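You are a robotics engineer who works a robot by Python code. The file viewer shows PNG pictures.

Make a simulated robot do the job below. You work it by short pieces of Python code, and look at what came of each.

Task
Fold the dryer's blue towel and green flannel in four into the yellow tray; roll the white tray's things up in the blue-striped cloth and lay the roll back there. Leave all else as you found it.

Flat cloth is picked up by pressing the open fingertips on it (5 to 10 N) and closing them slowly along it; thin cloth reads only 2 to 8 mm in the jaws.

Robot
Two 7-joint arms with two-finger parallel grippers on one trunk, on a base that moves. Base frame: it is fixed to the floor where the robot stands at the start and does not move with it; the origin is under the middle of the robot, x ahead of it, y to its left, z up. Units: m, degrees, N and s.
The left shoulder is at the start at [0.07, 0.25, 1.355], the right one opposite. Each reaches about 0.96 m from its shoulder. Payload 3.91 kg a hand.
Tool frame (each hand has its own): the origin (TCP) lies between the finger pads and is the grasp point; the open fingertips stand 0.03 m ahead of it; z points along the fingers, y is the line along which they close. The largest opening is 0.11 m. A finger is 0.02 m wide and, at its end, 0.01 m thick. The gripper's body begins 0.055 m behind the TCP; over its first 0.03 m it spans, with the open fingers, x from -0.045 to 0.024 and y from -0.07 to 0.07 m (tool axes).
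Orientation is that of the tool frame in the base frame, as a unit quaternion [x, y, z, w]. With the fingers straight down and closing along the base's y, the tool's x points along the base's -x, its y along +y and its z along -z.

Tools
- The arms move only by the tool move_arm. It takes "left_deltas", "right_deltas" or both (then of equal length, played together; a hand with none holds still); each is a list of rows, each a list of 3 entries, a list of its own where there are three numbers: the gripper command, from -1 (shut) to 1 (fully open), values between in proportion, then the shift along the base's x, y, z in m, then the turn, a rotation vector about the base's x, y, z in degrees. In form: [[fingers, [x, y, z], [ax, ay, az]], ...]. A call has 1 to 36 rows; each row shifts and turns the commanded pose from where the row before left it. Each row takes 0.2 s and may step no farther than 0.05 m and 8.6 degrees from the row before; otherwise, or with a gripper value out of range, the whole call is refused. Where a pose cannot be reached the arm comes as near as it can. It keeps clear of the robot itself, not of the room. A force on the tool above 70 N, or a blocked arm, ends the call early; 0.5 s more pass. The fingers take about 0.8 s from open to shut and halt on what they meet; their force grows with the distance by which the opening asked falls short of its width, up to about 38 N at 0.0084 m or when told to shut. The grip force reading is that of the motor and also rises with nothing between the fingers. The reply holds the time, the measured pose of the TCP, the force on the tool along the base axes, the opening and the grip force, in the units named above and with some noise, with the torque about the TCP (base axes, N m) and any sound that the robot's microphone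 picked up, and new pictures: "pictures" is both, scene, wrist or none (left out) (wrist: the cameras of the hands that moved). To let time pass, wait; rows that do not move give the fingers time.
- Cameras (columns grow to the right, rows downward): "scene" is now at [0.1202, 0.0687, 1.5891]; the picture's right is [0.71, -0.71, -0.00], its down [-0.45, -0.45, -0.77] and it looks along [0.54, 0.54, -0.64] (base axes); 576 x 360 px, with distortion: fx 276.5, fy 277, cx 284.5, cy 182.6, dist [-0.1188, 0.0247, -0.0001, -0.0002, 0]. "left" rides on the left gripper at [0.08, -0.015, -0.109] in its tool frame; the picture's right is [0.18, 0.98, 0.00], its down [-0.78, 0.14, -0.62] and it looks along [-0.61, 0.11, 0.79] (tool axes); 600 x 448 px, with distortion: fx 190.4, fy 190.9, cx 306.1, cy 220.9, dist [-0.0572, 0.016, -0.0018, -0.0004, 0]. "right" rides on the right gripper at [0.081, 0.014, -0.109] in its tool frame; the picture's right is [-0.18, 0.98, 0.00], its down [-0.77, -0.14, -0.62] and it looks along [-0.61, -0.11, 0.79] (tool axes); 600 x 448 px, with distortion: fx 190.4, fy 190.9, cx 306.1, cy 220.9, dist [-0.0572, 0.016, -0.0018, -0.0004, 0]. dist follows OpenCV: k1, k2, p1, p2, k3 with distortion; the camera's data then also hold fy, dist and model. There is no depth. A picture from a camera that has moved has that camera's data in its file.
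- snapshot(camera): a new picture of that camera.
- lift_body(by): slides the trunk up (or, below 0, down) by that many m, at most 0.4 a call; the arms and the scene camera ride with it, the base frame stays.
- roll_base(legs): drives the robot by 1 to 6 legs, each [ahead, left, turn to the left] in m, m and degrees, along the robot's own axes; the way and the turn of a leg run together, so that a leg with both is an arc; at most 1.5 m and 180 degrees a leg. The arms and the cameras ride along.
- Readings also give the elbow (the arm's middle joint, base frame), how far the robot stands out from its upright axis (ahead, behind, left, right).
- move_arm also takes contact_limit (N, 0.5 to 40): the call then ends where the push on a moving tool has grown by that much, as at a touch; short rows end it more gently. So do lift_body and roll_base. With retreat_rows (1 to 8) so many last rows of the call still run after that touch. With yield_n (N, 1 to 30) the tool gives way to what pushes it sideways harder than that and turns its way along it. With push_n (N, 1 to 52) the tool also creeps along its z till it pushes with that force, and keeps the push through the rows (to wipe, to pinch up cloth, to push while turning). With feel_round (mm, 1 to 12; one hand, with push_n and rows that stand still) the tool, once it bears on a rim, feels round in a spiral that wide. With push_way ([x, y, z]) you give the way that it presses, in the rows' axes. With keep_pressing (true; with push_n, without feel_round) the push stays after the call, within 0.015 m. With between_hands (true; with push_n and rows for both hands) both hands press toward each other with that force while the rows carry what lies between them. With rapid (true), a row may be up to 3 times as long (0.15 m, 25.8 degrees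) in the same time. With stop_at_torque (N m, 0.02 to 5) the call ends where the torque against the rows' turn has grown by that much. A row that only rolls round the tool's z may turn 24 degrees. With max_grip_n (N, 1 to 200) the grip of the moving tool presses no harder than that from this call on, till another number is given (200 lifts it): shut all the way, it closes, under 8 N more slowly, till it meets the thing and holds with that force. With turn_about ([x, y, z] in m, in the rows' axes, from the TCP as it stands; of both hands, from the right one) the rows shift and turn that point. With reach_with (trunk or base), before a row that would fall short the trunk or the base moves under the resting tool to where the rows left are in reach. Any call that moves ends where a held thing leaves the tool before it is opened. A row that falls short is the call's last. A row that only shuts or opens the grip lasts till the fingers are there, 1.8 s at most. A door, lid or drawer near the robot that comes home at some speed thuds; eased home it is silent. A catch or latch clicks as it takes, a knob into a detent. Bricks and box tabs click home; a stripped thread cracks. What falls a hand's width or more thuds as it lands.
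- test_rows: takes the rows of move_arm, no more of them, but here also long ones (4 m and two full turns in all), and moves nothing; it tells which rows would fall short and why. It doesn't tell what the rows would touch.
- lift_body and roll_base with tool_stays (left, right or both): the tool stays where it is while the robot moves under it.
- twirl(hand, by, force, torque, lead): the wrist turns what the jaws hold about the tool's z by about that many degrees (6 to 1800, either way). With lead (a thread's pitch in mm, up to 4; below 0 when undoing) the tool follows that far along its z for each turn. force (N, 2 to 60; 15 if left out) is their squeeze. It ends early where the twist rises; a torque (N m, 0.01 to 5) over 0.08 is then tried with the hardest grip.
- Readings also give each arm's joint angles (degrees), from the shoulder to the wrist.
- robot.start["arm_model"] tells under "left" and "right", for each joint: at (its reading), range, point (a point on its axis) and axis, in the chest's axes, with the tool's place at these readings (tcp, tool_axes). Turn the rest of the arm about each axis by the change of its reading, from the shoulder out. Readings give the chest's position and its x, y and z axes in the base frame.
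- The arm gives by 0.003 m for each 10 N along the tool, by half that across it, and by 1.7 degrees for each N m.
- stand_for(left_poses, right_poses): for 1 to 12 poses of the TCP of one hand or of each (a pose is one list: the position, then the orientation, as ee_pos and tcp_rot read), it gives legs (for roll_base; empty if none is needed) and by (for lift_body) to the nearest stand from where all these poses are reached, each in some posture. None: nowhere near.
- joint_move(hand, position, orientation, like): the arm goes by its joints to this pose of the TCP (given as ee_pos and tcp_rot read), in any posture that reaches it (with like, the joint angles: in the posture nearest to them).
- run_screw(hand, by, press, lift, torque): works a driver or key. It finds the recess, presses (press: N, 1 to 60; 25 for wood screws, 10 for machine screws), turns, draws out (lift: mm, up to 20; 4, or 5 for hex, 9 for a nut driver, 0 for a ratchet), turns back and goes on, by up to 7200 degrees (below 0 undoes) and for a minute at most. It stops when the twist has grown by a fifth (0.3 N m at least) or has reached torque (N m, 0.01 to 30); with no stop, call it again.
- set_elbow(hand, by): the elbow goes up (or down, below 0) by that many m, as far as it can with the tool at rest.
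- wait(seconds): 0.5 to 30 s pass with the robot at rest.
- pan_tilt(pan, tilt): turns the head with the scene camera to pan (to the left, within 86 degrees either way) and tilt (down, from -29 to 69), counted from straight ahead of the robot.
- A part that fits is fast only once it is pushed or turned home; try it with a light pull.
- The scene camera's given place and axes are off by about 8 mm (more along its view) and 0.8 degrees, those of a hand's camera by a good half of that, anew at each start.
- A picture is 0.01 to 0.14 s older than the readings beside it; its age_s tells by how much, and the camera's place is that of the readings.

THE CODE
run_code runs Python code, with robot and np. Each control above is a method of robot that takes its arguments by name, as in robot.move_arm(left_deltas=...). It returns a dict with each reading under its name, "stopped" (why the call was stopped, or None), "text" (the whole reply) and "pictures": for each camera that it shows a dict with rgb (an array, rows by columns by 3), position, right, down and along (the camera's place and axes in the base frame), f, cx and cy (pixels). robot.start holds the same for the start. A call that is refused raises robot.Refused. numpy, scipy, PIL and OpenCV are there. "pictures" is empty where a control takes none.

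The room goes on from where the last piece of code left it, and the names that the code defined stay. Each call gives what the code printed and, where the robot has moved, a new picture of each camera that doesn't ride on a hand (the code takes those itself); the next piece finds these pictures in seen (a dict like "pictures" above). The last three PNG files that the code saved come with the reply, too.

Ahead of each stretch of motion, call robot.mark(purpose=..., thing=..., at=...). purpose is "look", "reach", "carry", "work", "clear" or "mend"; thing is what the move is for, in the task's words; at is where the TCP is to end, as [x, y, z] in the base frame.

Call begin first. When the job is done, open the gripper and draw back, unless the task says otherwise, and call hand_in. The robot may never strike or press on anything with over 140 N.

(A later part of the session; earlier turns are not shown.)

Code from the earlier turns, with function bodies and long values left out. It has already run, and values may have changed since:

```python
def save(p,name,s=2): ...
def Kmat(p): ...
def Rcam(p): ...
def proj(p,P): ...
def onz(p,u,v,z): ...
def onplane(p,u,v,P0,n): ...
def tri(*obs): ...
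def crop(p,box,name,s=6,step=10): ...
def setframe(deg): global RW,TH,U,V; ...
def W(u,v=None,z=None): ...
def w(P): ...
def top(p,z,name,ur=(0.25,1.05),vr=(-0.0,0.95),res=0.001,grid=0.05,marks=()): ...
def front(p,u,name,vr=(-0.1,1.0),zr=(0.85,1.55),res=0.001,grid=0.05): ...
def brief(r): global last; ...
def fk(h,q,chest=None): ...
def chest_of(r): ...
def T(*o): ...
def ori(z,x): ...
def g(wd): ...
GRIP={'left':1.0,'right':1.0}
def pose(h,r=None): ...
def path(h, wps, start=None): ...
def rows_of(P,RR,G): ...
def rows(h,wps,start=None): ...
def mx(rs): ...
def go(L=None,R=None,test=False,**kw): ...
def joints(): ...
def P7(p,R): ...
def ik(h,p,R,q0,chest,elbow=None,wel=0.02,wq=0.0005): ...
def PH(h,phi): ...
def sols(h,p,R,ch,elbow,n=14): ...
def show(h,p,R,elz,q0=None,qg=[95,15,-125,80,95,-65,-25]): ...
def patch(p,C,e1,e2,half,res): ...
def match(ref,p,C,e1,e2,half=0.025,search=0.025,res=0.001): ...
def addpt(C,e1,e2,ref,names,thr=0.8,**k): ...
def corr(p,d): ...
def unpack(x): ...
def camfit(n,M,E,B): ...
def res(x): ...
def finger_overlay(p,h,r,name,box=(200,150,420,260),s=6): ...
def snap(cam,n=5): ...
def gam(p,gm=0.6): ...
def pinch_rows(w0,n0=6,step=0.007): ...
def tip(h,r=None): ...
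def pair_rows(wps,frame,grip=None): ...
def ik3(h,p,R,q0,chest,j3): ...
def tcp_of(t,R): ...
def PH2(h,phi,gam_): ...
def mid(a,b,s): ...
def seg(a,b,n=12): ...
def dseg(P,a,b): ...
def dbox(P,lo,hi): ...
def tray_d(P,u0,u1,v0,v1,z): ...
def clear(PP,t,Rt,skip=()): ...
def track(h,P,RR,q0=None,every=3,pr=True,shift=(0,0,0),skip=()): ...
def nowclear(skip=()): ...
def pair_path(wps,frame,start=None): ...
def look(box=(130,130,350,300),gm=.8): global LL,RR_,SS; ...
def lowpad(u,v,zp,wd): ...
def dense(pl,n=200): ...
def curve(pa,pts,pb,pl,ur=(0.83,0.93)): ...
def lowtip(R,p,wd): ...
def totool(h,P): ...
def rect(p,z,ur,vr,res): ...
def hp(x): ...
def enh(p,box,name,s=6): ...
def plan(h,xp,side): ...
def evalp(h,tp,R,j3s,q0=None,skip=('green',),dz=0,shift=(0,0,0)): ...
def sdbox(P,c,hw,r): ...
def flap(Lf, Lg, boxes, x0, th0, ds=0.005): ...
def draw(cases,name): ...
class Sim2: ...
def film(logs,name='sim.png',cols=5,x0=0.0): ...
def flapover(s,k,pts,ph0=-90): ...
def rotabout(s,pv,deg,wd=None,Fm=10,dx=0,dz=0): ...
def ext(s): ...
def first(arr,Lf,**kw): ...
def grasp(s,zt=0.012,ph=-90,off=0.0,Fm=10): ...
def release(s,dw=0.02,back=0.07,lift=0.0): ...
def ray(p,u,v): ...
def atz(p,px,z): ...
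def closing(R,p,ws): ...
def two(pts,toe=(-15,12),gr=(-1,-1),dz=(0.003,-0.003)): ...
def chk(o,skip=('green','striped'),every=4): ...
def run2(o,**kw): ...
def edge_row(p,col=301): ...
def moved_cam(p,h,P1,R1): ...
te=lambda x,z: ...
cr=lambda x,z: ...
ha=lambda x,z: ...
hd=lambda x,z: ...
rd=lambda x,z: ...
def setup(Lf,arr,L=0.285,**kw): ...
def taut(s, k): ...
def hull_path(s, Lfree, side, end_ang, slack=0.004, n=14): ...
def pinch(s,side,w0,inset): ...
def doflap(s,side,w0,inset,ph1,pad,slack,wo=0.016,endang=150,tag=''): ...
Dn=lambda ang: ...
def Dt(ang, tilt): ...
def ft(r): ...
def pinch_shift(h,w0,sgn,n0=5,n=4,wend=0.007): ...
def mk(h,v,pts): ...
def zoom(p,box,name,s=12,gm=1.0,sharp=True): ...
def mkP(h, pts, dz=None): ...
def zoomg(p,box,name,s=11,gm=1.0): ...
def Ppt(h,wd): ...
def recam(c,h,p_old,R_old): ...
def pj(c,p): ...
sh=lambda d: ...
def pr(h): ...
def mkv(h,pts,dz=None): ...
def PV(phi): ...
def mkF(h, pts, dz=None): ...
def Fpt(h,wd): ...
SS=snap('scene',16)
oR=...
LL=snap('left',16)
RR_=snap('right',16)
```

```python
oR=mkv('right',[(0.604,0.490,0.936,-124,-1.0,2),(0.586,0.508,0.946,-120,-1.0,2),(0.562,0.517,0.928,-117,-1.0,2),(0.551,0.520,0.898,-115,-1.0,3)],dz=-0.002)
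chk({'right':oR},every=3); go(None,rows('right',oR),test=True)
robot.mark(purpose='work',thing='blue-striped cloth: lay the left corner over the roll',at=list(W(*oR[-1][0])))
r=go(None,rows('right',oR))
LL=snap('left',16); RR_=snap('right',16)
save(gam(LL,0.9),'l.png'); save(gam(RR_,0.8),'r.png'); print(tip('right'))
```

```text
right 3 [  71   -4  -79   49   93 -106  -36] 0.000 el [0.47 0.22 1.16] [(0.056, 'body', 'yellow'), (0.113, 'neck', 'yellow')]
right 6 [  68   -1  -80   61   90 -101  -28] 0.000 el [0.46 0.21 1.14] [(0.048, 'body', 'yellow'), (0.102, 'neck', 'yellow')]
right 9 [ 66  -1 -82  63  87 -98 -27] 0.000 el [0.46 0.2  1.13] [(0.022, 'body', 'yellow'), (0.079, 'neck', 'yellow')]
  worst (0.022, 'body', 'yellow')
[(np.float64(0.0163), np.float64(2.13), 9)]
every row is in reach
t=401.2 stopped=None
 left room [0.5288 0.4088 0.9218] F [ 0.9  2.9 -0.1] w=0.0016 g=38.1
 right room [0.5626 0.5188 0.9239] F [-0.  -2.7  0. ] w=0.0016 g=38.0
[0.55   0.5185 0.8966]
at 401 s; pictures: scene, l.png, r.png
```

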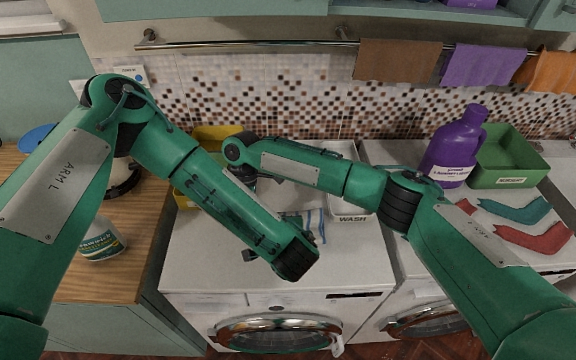

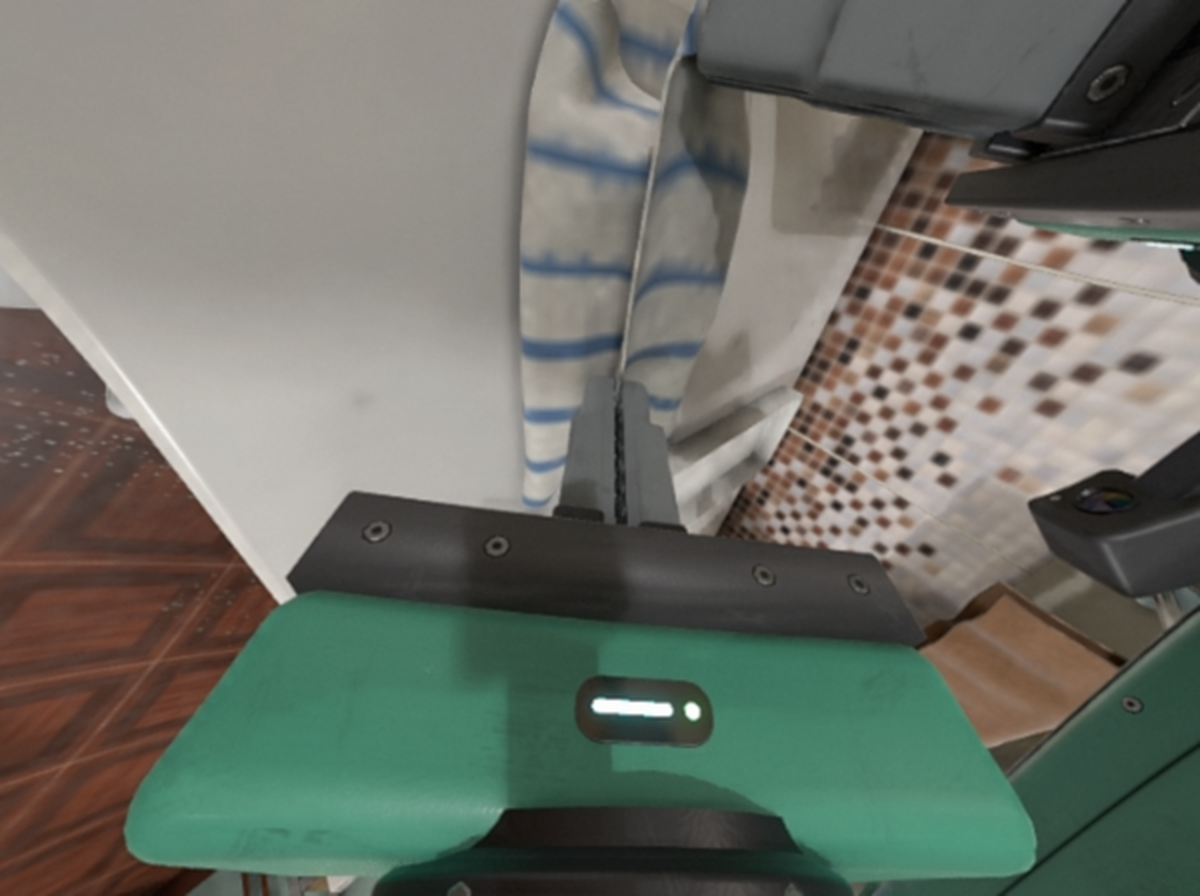

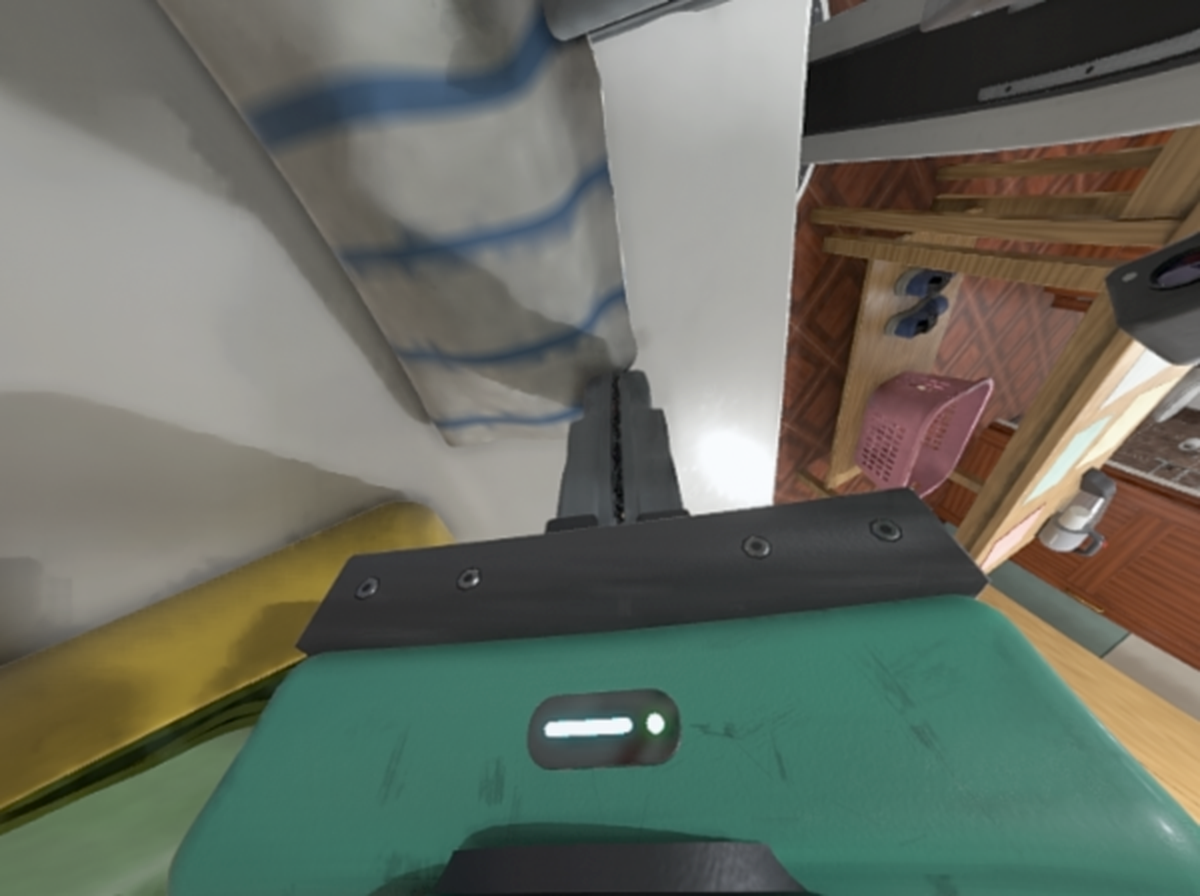

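```python
g16=float(g(0.016))
oR1=mkv('right',[(0.549,0.514,0.893,-114,-1.0,1),(0.548,0.514,0.892,-114,g16,1),(0.546,0.514,0.891,-114,g16,1),(0.530,0.514,0.884,-114,g16,2),(0.532,0.514,0.915,-117,g16,2),(0.58,0.505,0.94,-120,g16,2),(0.64,0.44,0.95,-116,g16,3),(0.63,0.30,0.955,-103,float(g(0.04)),4)],dz=0)
chk({'right':oR1},every=3); go(None,rows('right',oR1),test=True)
for ph in (-45,-55):
    evalp('right',(0.548,0.42,0.872),PV(ph),(-65,-80,-95),q0=[47,35,-80,120,13,-86,-100],skip=('green','striped'))
for ph in (-115,-125):
    evalp('left',(0.575,0.408,0.942),PH('left',ph),(-110,-125),q0=[87,4,-112,73,103,-72,-24],skip=('green','striped'))
```

```text
right 3 [ 66   1 -82  66  86 -97 -26] 0.000 el [0.46 0.19 1.12] [(0.021, 'body', 'yellow'), (0.081, 'neck', 'yellow')]
right 6 [ 65   1 -82  68  87 -98 -24] 0.000 el [0.45 0.19 1.12] [(0.033, 'body', 'yellow'), (0.089, 'neck', 'yellow')]
right 9 [  70   -2  -79   56   92 -104  -32] 0.000 el [0.47 0.21 1.15] [(0.058, 'body', 'yellow'), (0.113, 'neck', 'yellow')]
right 12 [  73    2  -79   52   90 -104  -40] 0.000 el [0.47 0.18 1.17] [(0.106, 'body', 'yellow'), (0.121, 'fore', 'rail')]
right 15 [  72   19  -79   73   85 -100  -37] 0.000 el [0.46 0.06 1.17] [(0.137, 'body', 'white'), (0.139, 'fore', 'cabinet')]
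right 16 [ 72  26 -79  81  84 -98 -37] 0.000 el [0.44 0.02 1.18] [(0.137, 'fore', 'cabinet'), (0.14, 'body', 'white')]
  worst (0.021, 'body', 'yellow')
[(np.float64(0.042), np.float64(3.25), 16)]
every row is in reach
right [0.548 0.42  0.872] [ 116  -23 -147  125   37  -65 -172] 0.097 el [0.43 0.34 1.43] [(0.111, 'body', 'dryer'), (0.124, 'cam', 'dryer'), (0.149, 'neck', 'dryer')]
right [0.548 0.42  0.872] [ 116  -23 -147  125   37  -65 -172] 0.097 el [0.43 0.34 1.43] [(0.111, 'body', 'dryer'), (0.124, 'cam', 'dryer'), (0.149, 'neck', 'dryer')]
right [0.548 0.42  0.872] [ 116  -23 -147  125   37  -65 -172] 0.097 el [0.43 0.34 1.43] [(0.111, 'body', 'dryer'), (0.124, 'cam', 'dryer'), (0.149, 'neck', 'dryer')]
right [0.548 0.42  0.872] [ 121  -23 -147  125   37  -53 -172] 0.105 el [0.41 0.34 1.46] [(0.122, 'body', 'dryer'), (0.142, 'cam', 'dryer'), (0.16, 'neck', 'dryer')]
right [0.548 0.42  0.872] [ 121  -23 -147  125   37  -53 -172] 0.105 el [0.41 0.34 1.46] [(0.122, 'body', 'dryer'), (0.142, 'cam', 'dryer'), (0.16, 'neck', 'dryer')]
right [0.548 0.42  0.872] [ 121  -23 -147  125   37  -53 -172] 0.105 el [0.41 0.34 1.46] [(0.122, 'body', 'dryer'), (0.142, 'cam', 'dryer'), (0.16, 'neck', 'dryer')]
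left [0.575 0.408 0.942] [  88    8 -110   71  117  -82  -32] 0.000 el [0.49 0.71 1.27] [(0.112, 'upper', 'spray'), (0.117, 'fore', 'spray'), (0.123, 'fore', 'cabinet')]
left [0.575 0.408 0.942] [  96    3 -125   71  132  -74  -38] 0.000 el [0.49 0.68 1.32] [(0.099, 'fore', 'cabinet'), (0.118, 'upper', 'cabinet'), (0.13, 'body', 'white')]
left [0.575 0.408 0.942] [  85    4 -110   61  125  -91  -38] 0.000 el [0.49 0.69 1.25] [(0.115, 'body', 'white'), (0.119, 'cam', 'yellow'), (0.119, 'upper', 'spray')]
left [0.575 0.408 0.942] [  92    1 -125   61  139  -84  -44] 0.000 el [0.5  0.66 1.29] [(0.106, 'fore', 'cabinet'), (0.115, 'body', 'white'), (0.119, 'cam', 'yellow')]
at 401 s; pictures: scene
```

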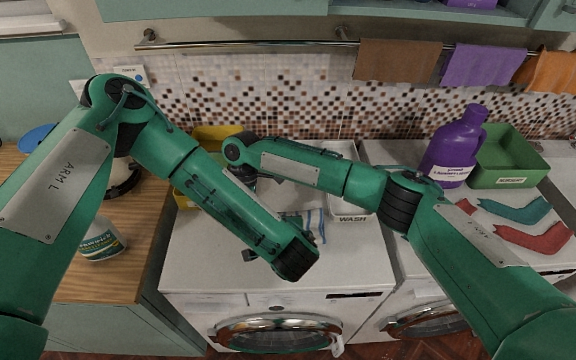

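```python
for ph in (-45,-55):
    evalp('right',(0.548,0.42,0.872),PV(ph),(-65,-80,-95),q0=[47,25,-80,120,13,-86,90],skip=('green','striped'))
robot.mark(purpose='clear',thing='blue-striped cloth: let go of the left corner',at=list(W(*oR1[-1][0])))
r=go(None,rows('right',oR1))
LL=snap('left',16); RR_=snap('right',16)
save(gam(LL,0.9),'l.png'); save(gam(RR_,0.8),'r.png'); print(tip('right'))
```

```text
right [0.548 0.42  0.872] [ 26  16 -65 112 -11 -89  65] 0.000 el [0.27 0.08 0.94] [(0.033, 'cam', 'dryer'), (0.065, 'body', 'dryer'), (0.083, 'neck', 'dryer')]
right [0.548 0.42  0.872] [ 40  21 -80 112  -2 -90  80] 0.000 el [0.34 0.06 1.  ] [(0.033, 'cam', 'dryer'), (0.065, 'body', 'dryer'), (0.083, 'neck', 'dryer')]
right [0.548 0.42  0.872] [ 54  21 -95 112   7 -90  94] 0.000 el [0.39 0.05 1.06] [(0.033, 'cam', 'dryer'), (0.065, 'body', 'dryer'), (0.083, 'neck', 'dryer')]
right [0.548 0.42  0.872] [ 31  16 -65 110   4 -94  66] 0.000 el [0.3  0.08 0.96] [(0.058, 'cam', 'dryer'), (0.078, 'body', 'dryer'), (0.086, 'upper', 'dryer')]
right [0.548 0.42  0.872] [ 45  20 -80 110  13 -92  80] 0.000 el [0.36 0.06 1.02] [(0.058, 'cam', 'dryer'), (0.078, 'body', 'dryer'), (0.1, 'neck', 'dryer')]
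right [0.548 0.42  0.872] [ 59  21 -95 110  22 -87  94] 0.000 el [0.41 0.05 1.09] [(0.058, 'cam', 'dryer'), (0.078, 'body', 'dryer'), (0.1, 'neck', 'dryer')]
t=405.6 stopped=None
 left room [0.5284 0.4069 0.9217] F [ 0.6 -0.   0. ] w=0.0016 g=37.8
 right room [0.6371 0.301  0.9836] F [-0.1  0.1 -0.1] w=0.0397 g=0.0
[0.6303 0.3012 0.9544]
at 406 s; pictures: scene, l.png, r.png
```

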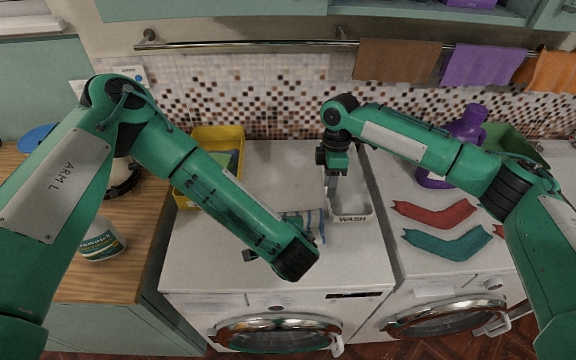

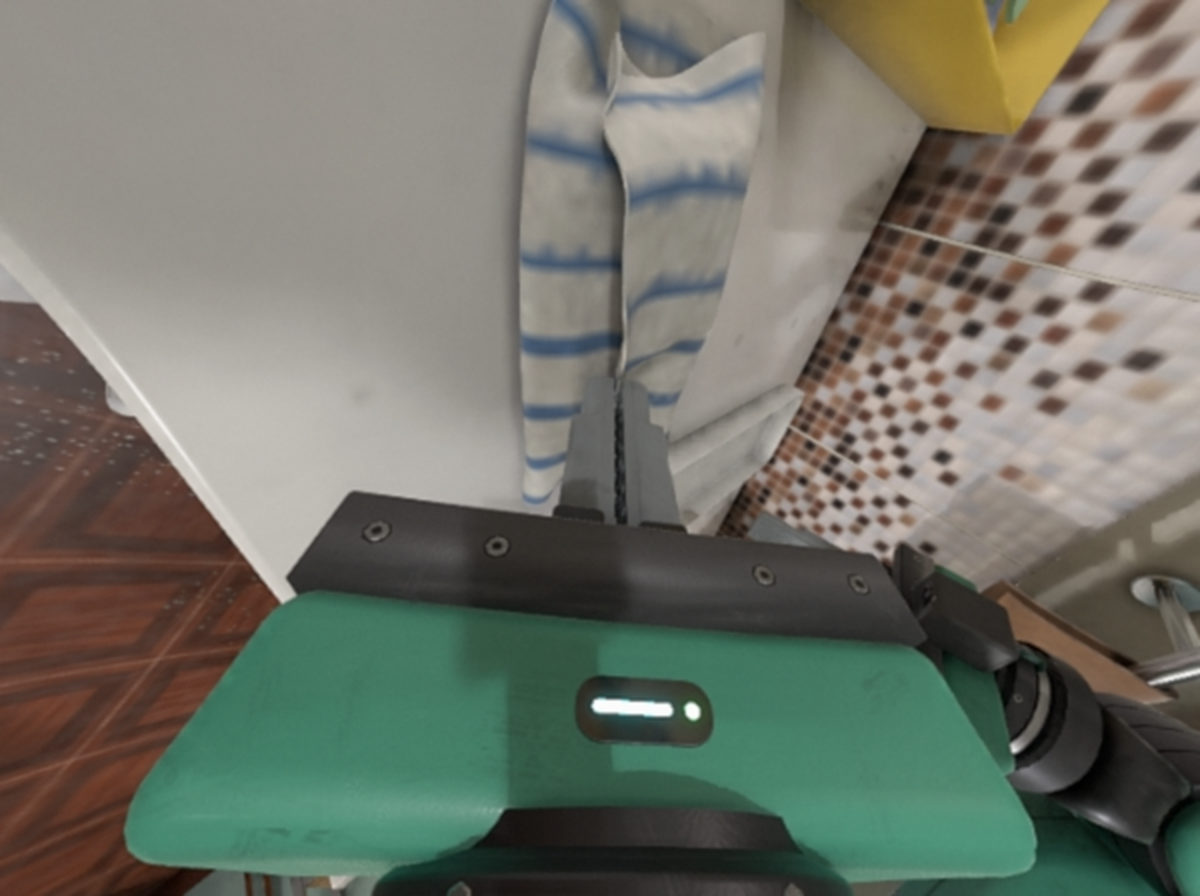

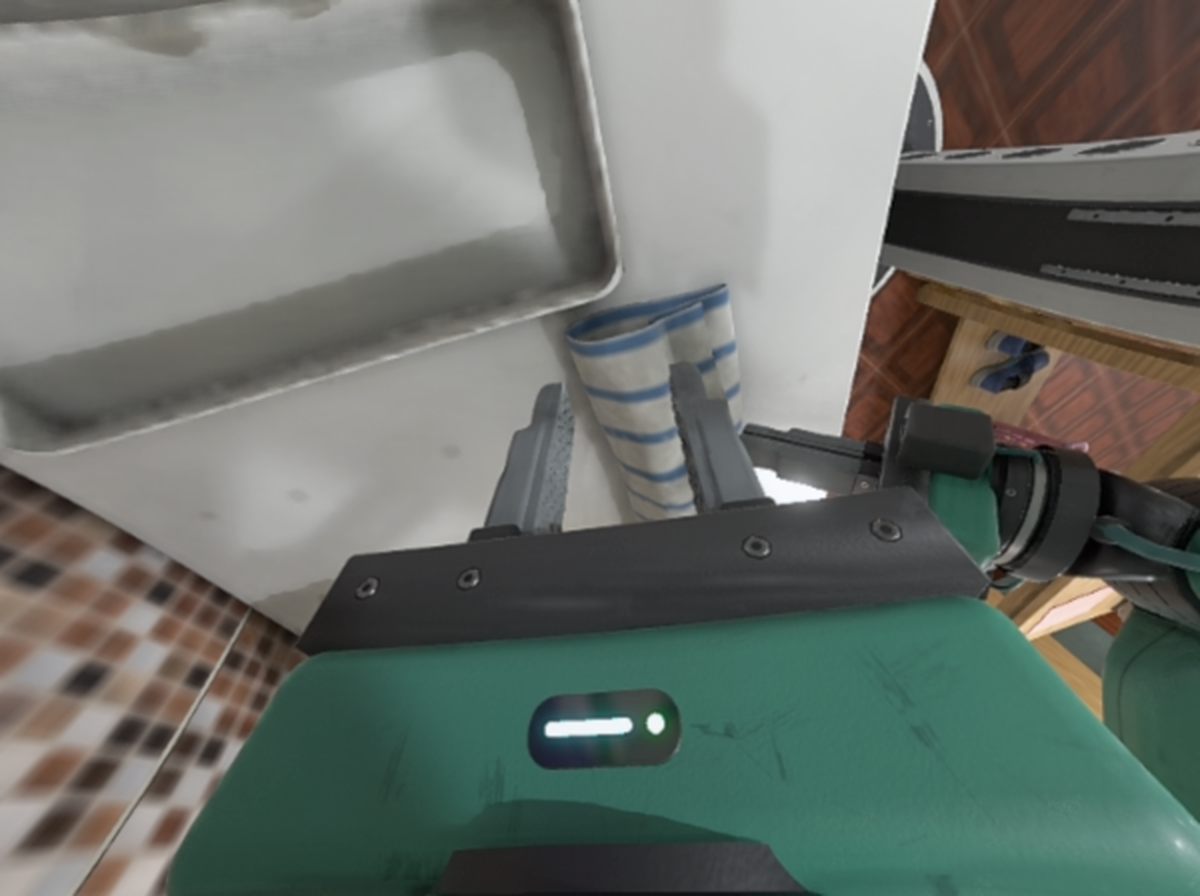

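```python
look()
print(tip('left'),tip('right'))
```

```text
[0.5492 0.407  0.9   ] [0.6303 0.3012 0.9544]
at 406 s; pictures: l.png, r.png, s.png
```

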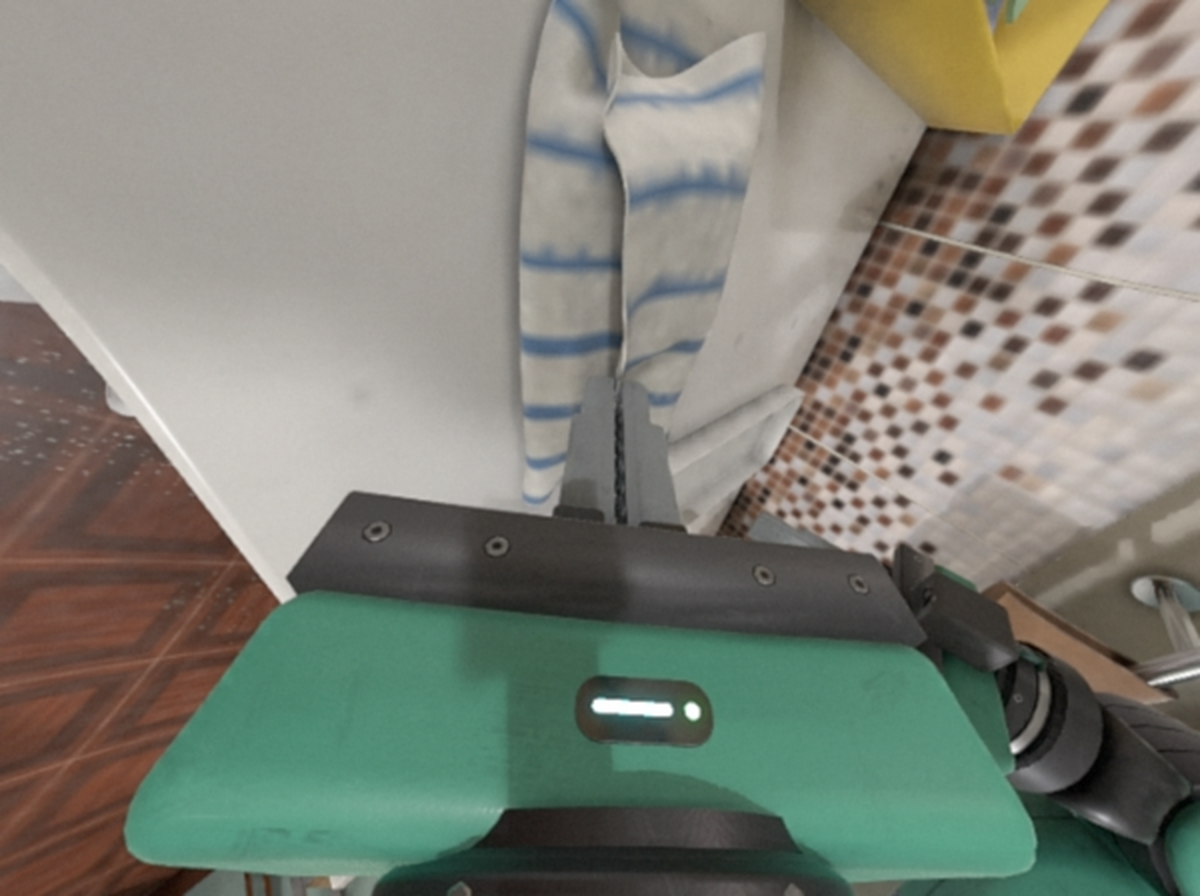

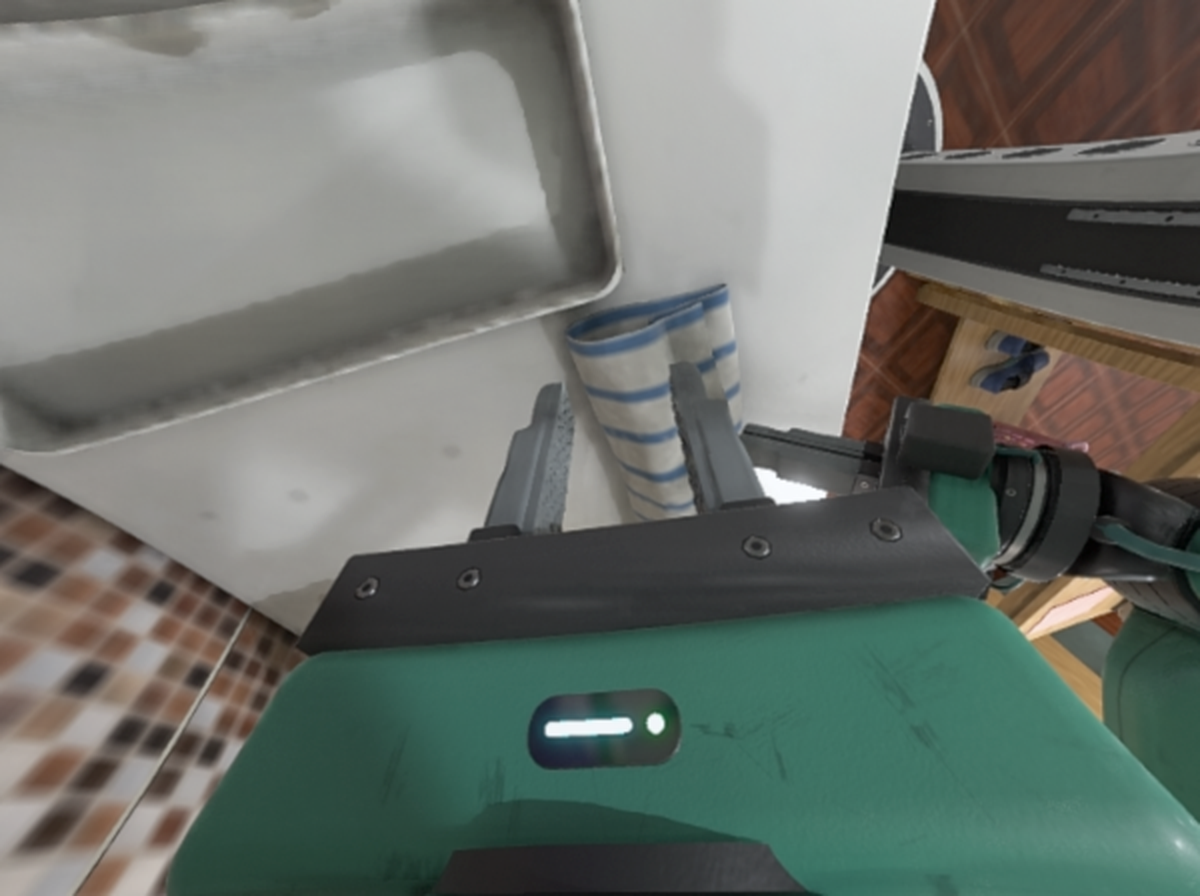

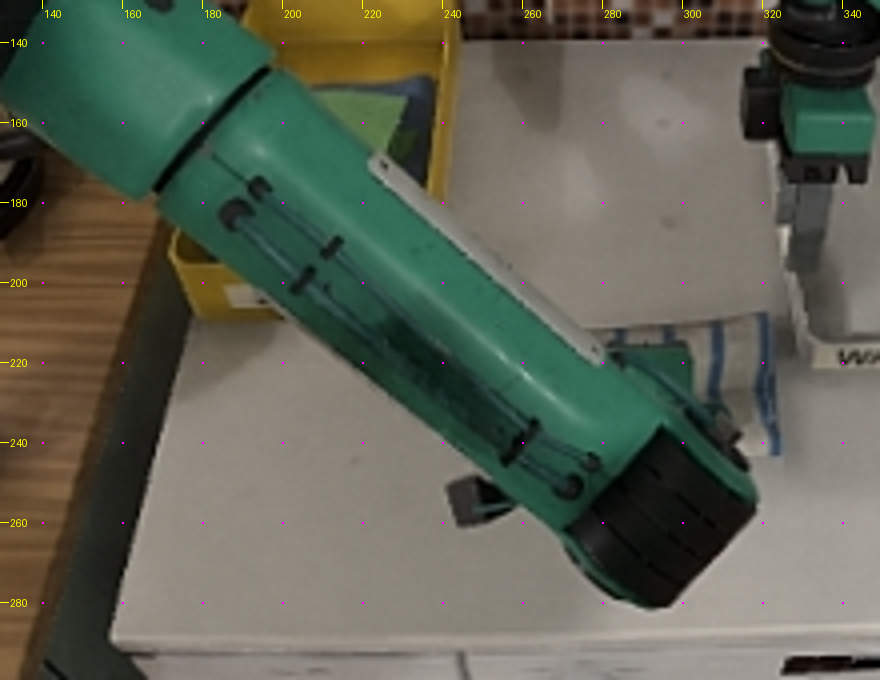

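```python
R0=pose('right')[1]; R1=PV(-50)
def wpR(t,R,gg,n,dz=-0.0025): return (tcp_of((t[0],t[1],t[2]+dz),R),R,gg,n)
o={'left':mkv('left',[(0.550,0.407,0.905,-55,-1,3),(0.555,0.407,0.917,-80,-1,4),(0.567,0.408,0.935,-110,-1,5),(0.567,0.408,0.935,-110,-1,7)]),
   'right':[wpR((0.59,0.245,0.965),mid(R0,R1,0.18),g(0.05),3),wpR((0.52,0.25,0.955),mid(R0,R1,0.55),g(0.07),5),wpR((0.485,0.30,0.93),mid(R0,R1,0.88),g(0.09),5),wpR((0.49,0.385,0.895),R1,g(0.09),3),wpR((0.505,0.42,0.875),R1,g(0.09),3)]}
run2(o,test=True); chk(o,every=3)
```

```text
[(np.float64(0.0085), np.float64(6.25), 19), (np.float64(0.0375), np.float64(7.5), 19)]
every row is in reach
left 3 [  94    5 -127  111   44  -70   35] 0.000 el [0.5  0.7  1.31] [(0.086, 'body', 'dryer'), (0.121, 'upper', 'cabinet')]
left 6 [  96   10 -121  104   70  -62   13] 0.000 el [0.49 0.73 1.32] [(0.121, 'upper', 'cabinet'), (0.126, 'fore', 'cabinet')]
left 9 [  92   12 -114   92   93  -67  -11] 0.000 el [0.49 0.74 1.3 ] [(0.115, 'upper', 'spray'), (0.12, 'fore', 'spray')]
left 12 [  87   10 -108   77  110  -79  -27] 0.000 el [0.49 0.73 1.26] [(0.1, 'upper', 'spray'), (0.105, 'fore', 'spray')]
left 15 [  87   10 -108   77  110  -79  -27] 0.000 el [0.49 0.73 1.26] [(0.1, 'upper', 'spray'), (0.105, 'fore', 'spray')]
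left 18 [  87   10 -108   77  110  -79  -27] 0.000 el [0.49 0.73 1.26] [(0.1, 'upper', 'spray'), (0.105, 'fore', 'spray')]
left 19 [  87   10 -108   77  110  -79  -27] 0.000 el [0.49 0.73 1.26] [(0.1, 'upper', 'spray'), (0.105, 'fore', 'spray')]
  worst (0.07, 'body', 'dryer')
right 3 [ 68  41 -75  99  81 -89 -19] 0.000 el [ 0.38 -0.07  1.17] [(0.141, 'fore', 'cabinet'), (0.144, 'neck', 'cabinet')]
right 6 [ 61  49 -73 116  69 -80   8] 0.000 el [ 0.33 -0.11  1.16] [(0.156, 'body', 'white'), (0.185, 'body', 'dryer')]
right 9 [ 53  53 -72 129  50 -77  36] 0.000 el [ 0.3  -0.13  1.14] [(0.165, 'body', 'dryer'), (0.165, 'cam', 'dryer')]
right 12 [ 44  47 -73 134  26 -85  62] 0.000 el [ 0.29 -0.1   1.08] [(0.14, 'body', 'dryer'), (0.14, 'cam', 'dryer')]
right 15 [ 39  31 -78 127   7 -95  77] 0.000 el [ 0.31 -0.01  1.01] [(0.103, 'cam', 'dryer'), (0.104, 'body', 'dryer')]
right 18 [ 38  21 -80 118   1 -97  80] 0.000 el [0.32 0.05 0.99] [(0.073, 'cam', 'dryer'), (0.077, 'body', 'dryer')]
right 19 [ 38  21 -80 116   1 -96  80] 0.000 el [0.33 0.06 0.99] [(0.065, 'cam', 'dryer'), (0.072, 'body', 'dryer')]
  worst (0.065, 'cam', 'dryer')
at 406 s; pictures: scene
```

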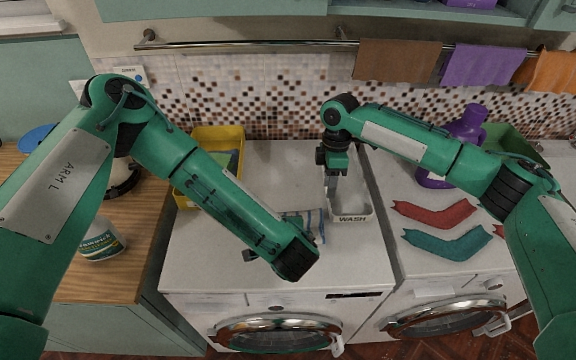

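```python
robot.mark(purpose='reach',thing='slack inner flap of the blue-striped cloth',at=list(W(*o['right'][-1][0])))
r=run2(o); print(tip('left'),tip('right')); joints(); nowclear(('green','striped')); look()
```

```text
t=409.7 stopped=None
 left room [0.5775 0.4082 0.9649] F [-0.1  0.6  0. ] w=0.0016 g=37.9
 right room [0.4855 0.4211 0.8962] F [-0.3 -0.5 -0.3] w=0.0899 g=0.1
[0.5674 0.4082 0.9367] [0.5048 0.4211 0.8732]
left [89.5, 9.2, -111.3, 77.9, 112.9, -77.1, -27.1] elbow [0.492  0.7234 1.278 ]
right [39.3, 20.8, -81.6, 117.1, 2.1, -96.2, 81.9] elbow [0.3307 0.0552 0.995 ]
chest [0.0265 0.432  1.2877]
left [(0.112, 'upper', 'spray'), (0.117, 'fore', 'spray'), (0.125, 'fore', 'cabinet')]
right [(0.069, 'cam', 'dryer'), (0.074, 'body', 'dryer'), (0.094, 'upper', 'dryer')]
at 410 s; pictures: scene, l.png, r.png, s.png
```

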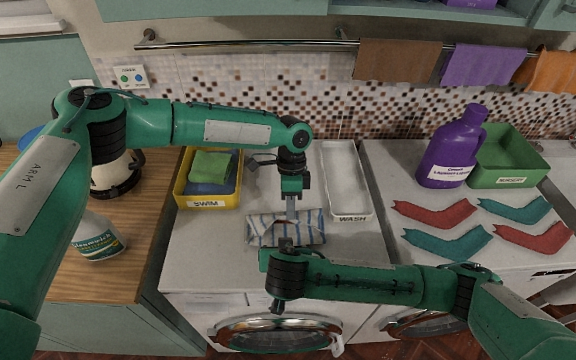

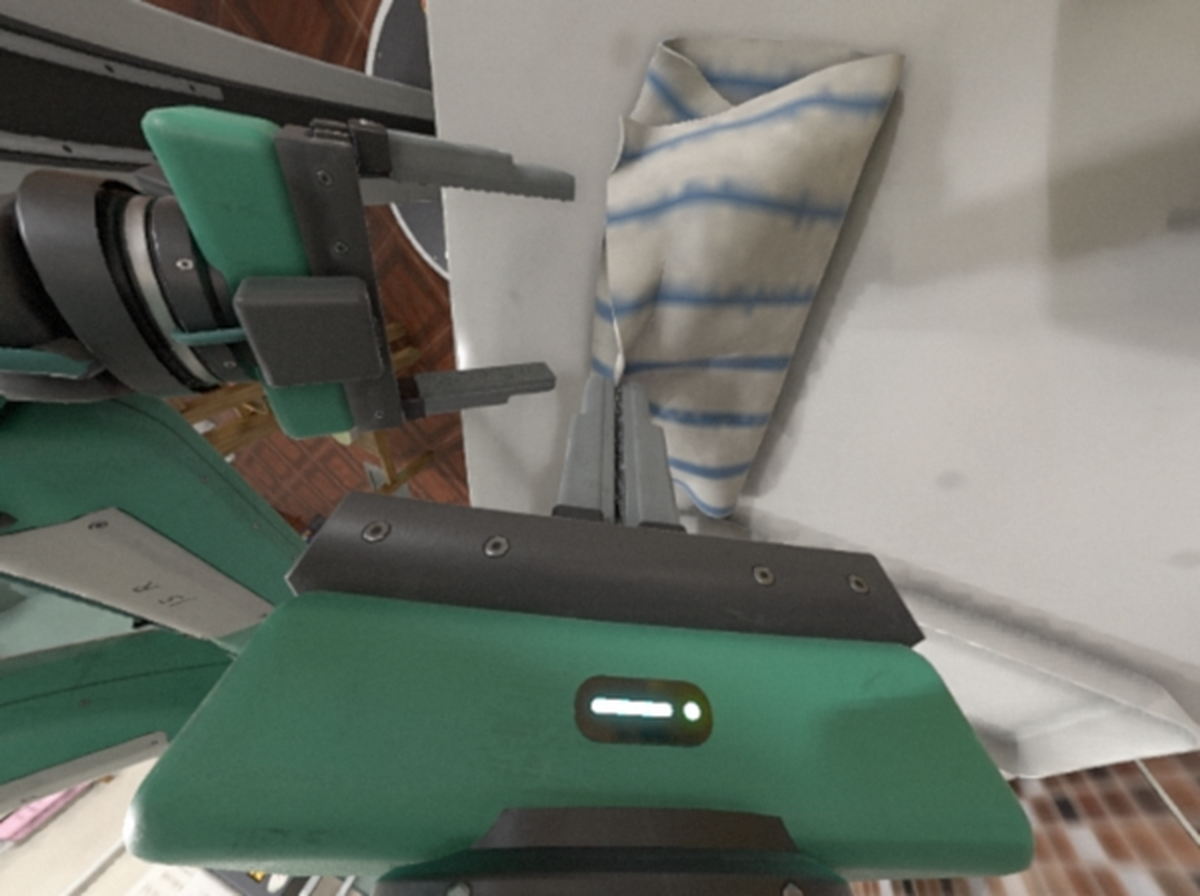

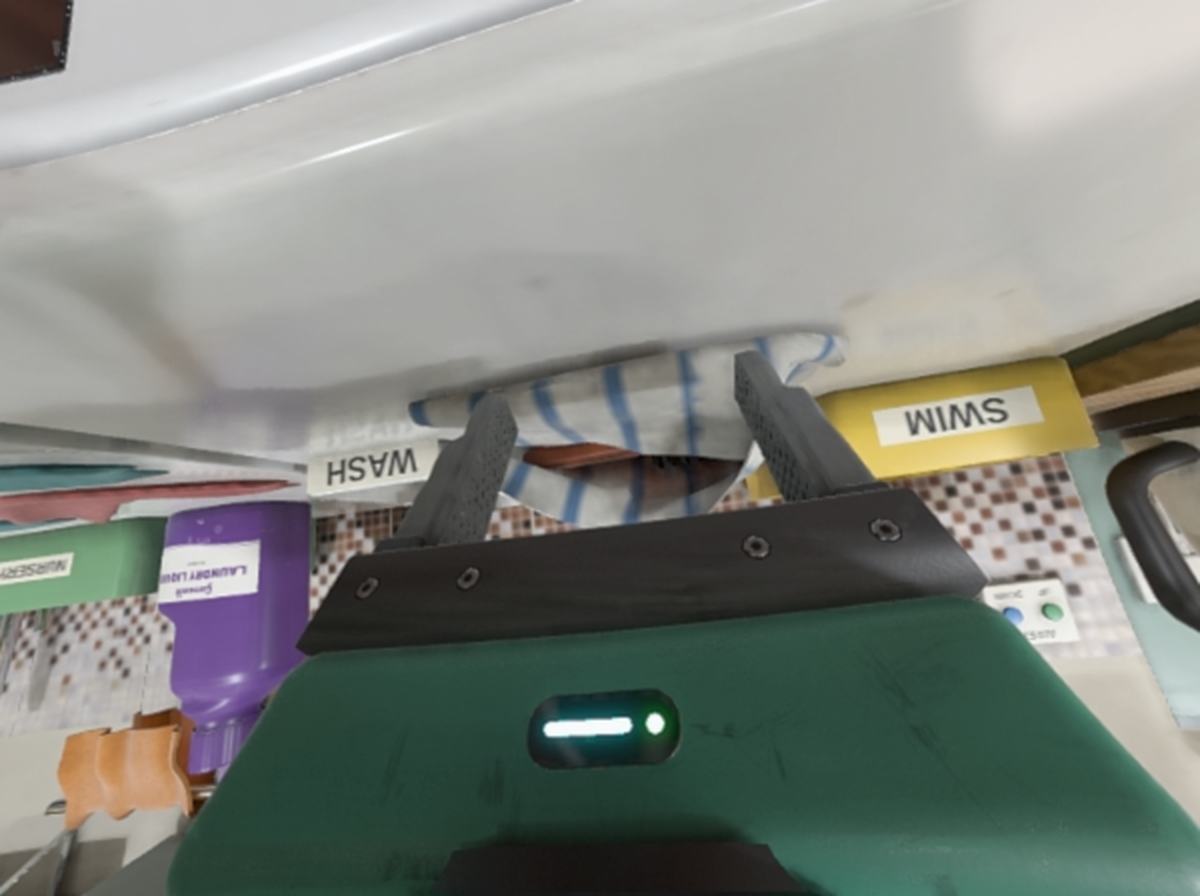

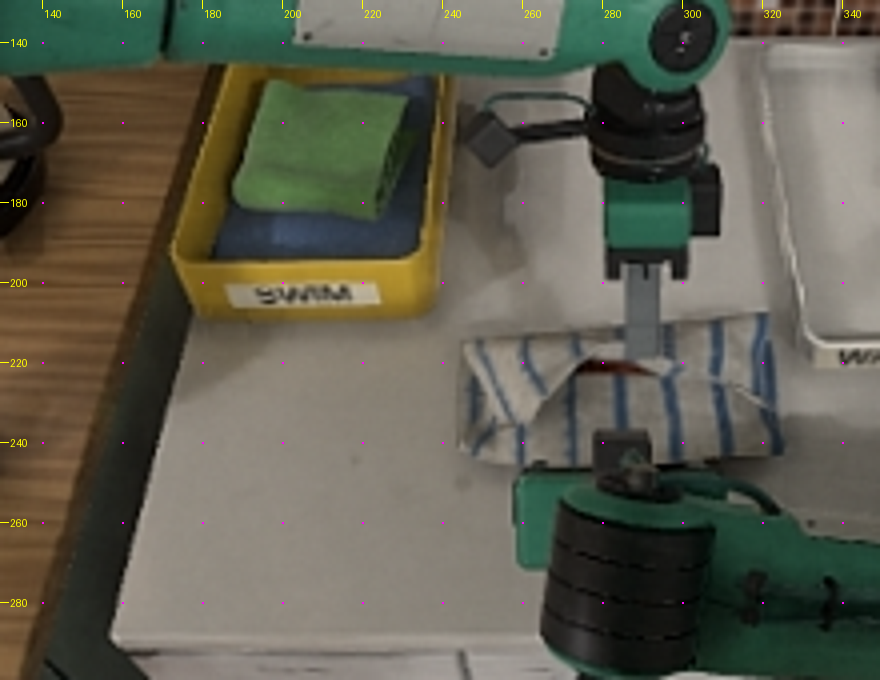

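```python
zoomg(SS,(235,200,335,255),'s.png',11,0.9)
zoomg(RR_,(195,150,435,275),'r.png',5,0.7)
zoomg(LL,(260,10,460,270),'l.png',4,0.9)
for p in [(0.533,0.40,0.862),(0.533,0.47,0.862),(0.533,0.37,0.862),(0.58,0.42,0.903),(0.58,0.47,0.903),(0.58,0.38,0.895)]:
    print(p,pj(SS,p),pj(RR_,p),pj(LL,p))
```

```text
(0.533, 0.4, 0.862) [291.7 243.3] [290.9 195.4] [300.6 167.1]
(0.533, 0.47, 0.862) [265.5 243.4] [361.7 184.4] [311.8 100.3]
(0.533, 0.37, 0.862) [302.9 243.2] [262.3 200. ] [296.9 189.1]
(0.58, 0.42, 0.903) [284.1 220.1] [319.1 238.3] [335.  175.4]
(0.58, 0.47, 0.903) [265.4 220.1] [361.7 232.7] [351.9 116.1]
(0.58, 0.38, 0.895) [298.9 221.7] [285.7 236. ] [326.8 207. ]
at 410 s; pictures: s.png, r.png, l.png
```

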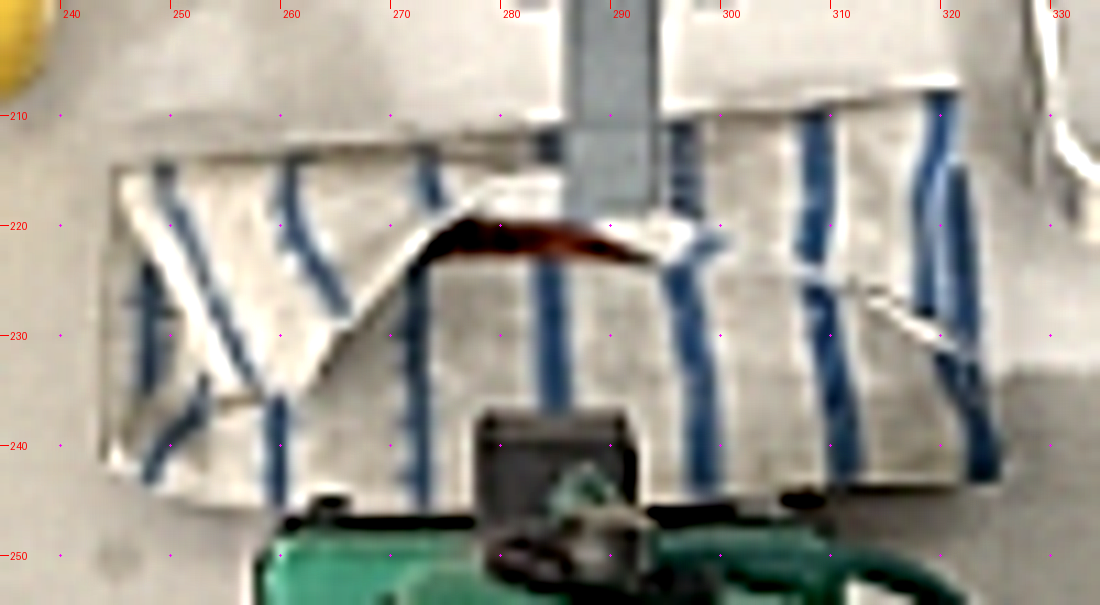

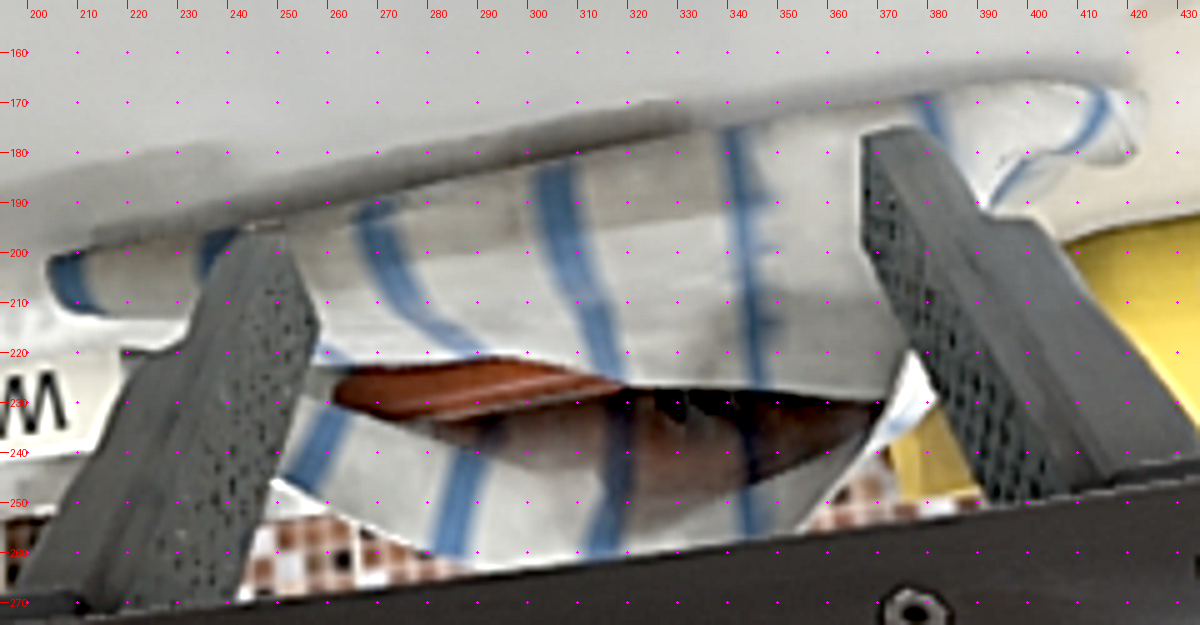

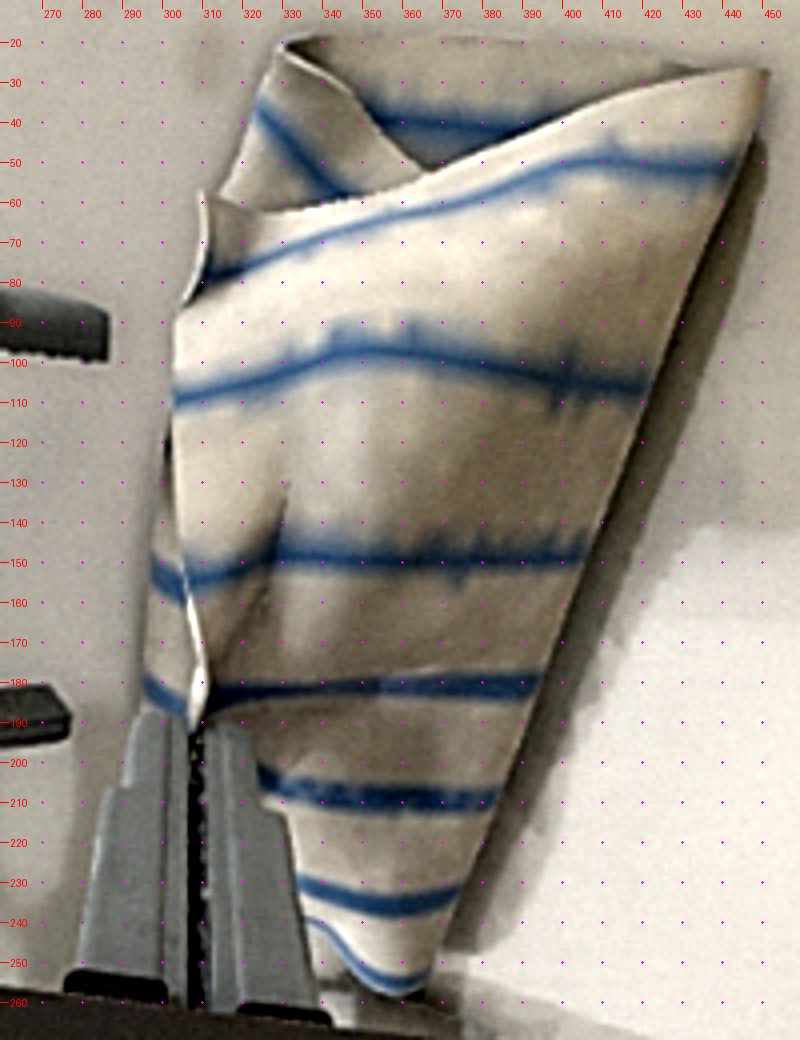

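```python
print('edge',T((SS,284.3,223.2),(RR_,317,226.5)),T((SS,272.5,223.5),(RR_,345.5,227.5)),T((SS,296,223.7),(RR_,290,220.5)))
print('bulge',T((LL,297,153),(RR_,308,197)),T((LL,295.5,181),(RR_,271,202)))
print('bulge',T((SS,285,245),(RR_,308,197)),T((SS,298.5,245),(RR_,271,202)),T((SS,272.5,245),(RR_,343,192)),T((SS,323.5,242.5),(RR_,207,204)))
print('corner',T((SS,260,236),(LL,310,57)), T((SS,244.5,241),(LL,330,21)), T((SS,245,214.5),(LL,451,28)))
print('brush',T((SS,285,220.3),(RR_,318,226)))
print(w(RR_['position']))
```

```text
edge (array([0.5796, 0.4193, 0.8887]), [0.0001, 0.0001]) (array([0.5743, 0.4515, 0.8953]), [0.0004, 0.0004]) (array([0.5866, 0.3864, 0.8752]), [0.0005, 0.0005])
bulge (array([0.528 , 0.4173, 0.8681]), [0.0, 0.0]) (array([0.5304, 0.381 , 0.8659]), [0.0013, 0.0013])
bulge (array([0.5237, 0.4179, 0.8696]), [0.0002, 0.0002]) (array([0.5237, 0.3821, 0.8689]), [0.0003, 0.0003]) (array([0.5239, 0.4506, 0.8698]), [0.0003, 0.0003]) (array([0.5344, 0.311 , 0.8575]), [0.0034, 0.0034])
corner (array([0.5366, 0.4918, 0.8945]), [0.0088, 0.0088]) (array([0.5383, 0.5266, 0.866 ]), [0.0005, 0.0005]) (array([0.6259, 0.5328, 0.8651]), [0.0011, 0.0011])
brush (array([0.5908, 0.4186, 0.8862]), [0.0013, 0.0013])
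[0.3547 0.4323 0.9277]
at 410 s; pictures: none, as the robot has not moved
```

```python
def mkR(pts,dz=-0.0025):
    return [wpR((u,v,z),PV(ph),g(wd),n,dz) for (u,v,z,ph,wd,n) in pts]
wp1=mkR([(0.526,0.417,0.892,-45,0.06,3),(0.545,0.415,0.891,-42,0.05,3)])
wp2=mkR([(0.5503,0.415,0.8646,-42,0.05,5)])
go(R=rows('right',wp1+wp2),test=True); track('right',*path('right',wp1+wp2)[:2],skip=('green','striped'))
```

```text
[(np.float64(0.0098), np.float64(1.66), 11)]
every row is in reach
right 3 [ 41  21 -82 116  -1 -94  82] 0.000 el [0.34 0.05 1.  ] [(0.058, 'cam', 'dryer'), (0.083, 'body', 'dryer')]
right 6 [ 42  22 -82 114  -3 -92  82] 0.000 el [0.34 0.05 1.01] [(0.042, 'cam', 'dryer'), (0.078, 'body', 'dryer')]
right 9 [ 41  22 -83 113  -4 -90  83] 0.000 el [0.34 0.05 1.  ] [(0.03, 'cam', 'dryer'), (0.066, 'body', 'dryer')]
right 11 [ 41  22 -83 111  -5 -88  83] 0.000 el [0.34 0.05 1.  ] [(0.016, 'cam', 'dryer'), (0.051, 'body', 'dryer')]
  worst (0.016, 'cam', 'dryer')
at 410 s; pictures: scene
```

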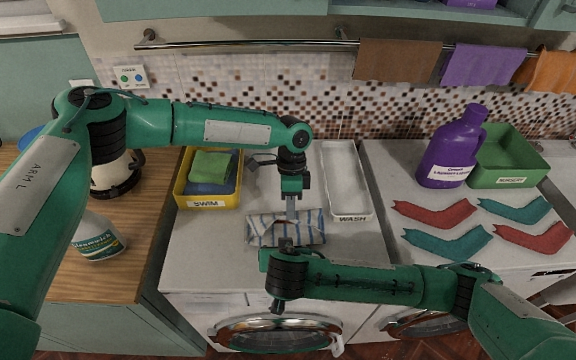

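```python
robot.mark(purpose='work',thing='inner flap of the blue-striped cloth (take up slack)',at=list(W(*wp2[-1][0])))
r=go(R=rows('right',wp1))
r=go(R=rows('right',wp2),contact_limit=5)
print(tip('right'))
look()
zoomg(SS,(235,200,335,255),'s.png',11,0.9)
zoomg(RR_,(195,150,435,275),'r.png',5,0.7)
zoomg(LL,(260,10,460,270),'l.png',4,0.9)
```

```text
t=411.4 stopped=None
 left room [0.5775 0.4081 0.9649] F [-0.1  0.4 -0.1] w=0.0016 g=38.3
 right room [0.5233 0.4143 0.908 ] F [-0.3 -0.5 -0.4] w=0.0497 g=0.0
t=413.1 stopped=stopped in row 5 (right hand): the force on the tool changed by as much as was asked; the commanded pose now lies on the row's line, as far along as the tool got
 left room [0.5774 0.408  0.965 ] F [ 0.   0.6 -0.2] w=0.0016 g=37.9
 right room [0.5259 0.4152 0.8883] F [-0.3 -0.3 -0.3] w=0.0497 g=0.1
[0.5482 0.4152 0.8682]
at 413 s; pictures: scene, s.png, r.png, l.png
```

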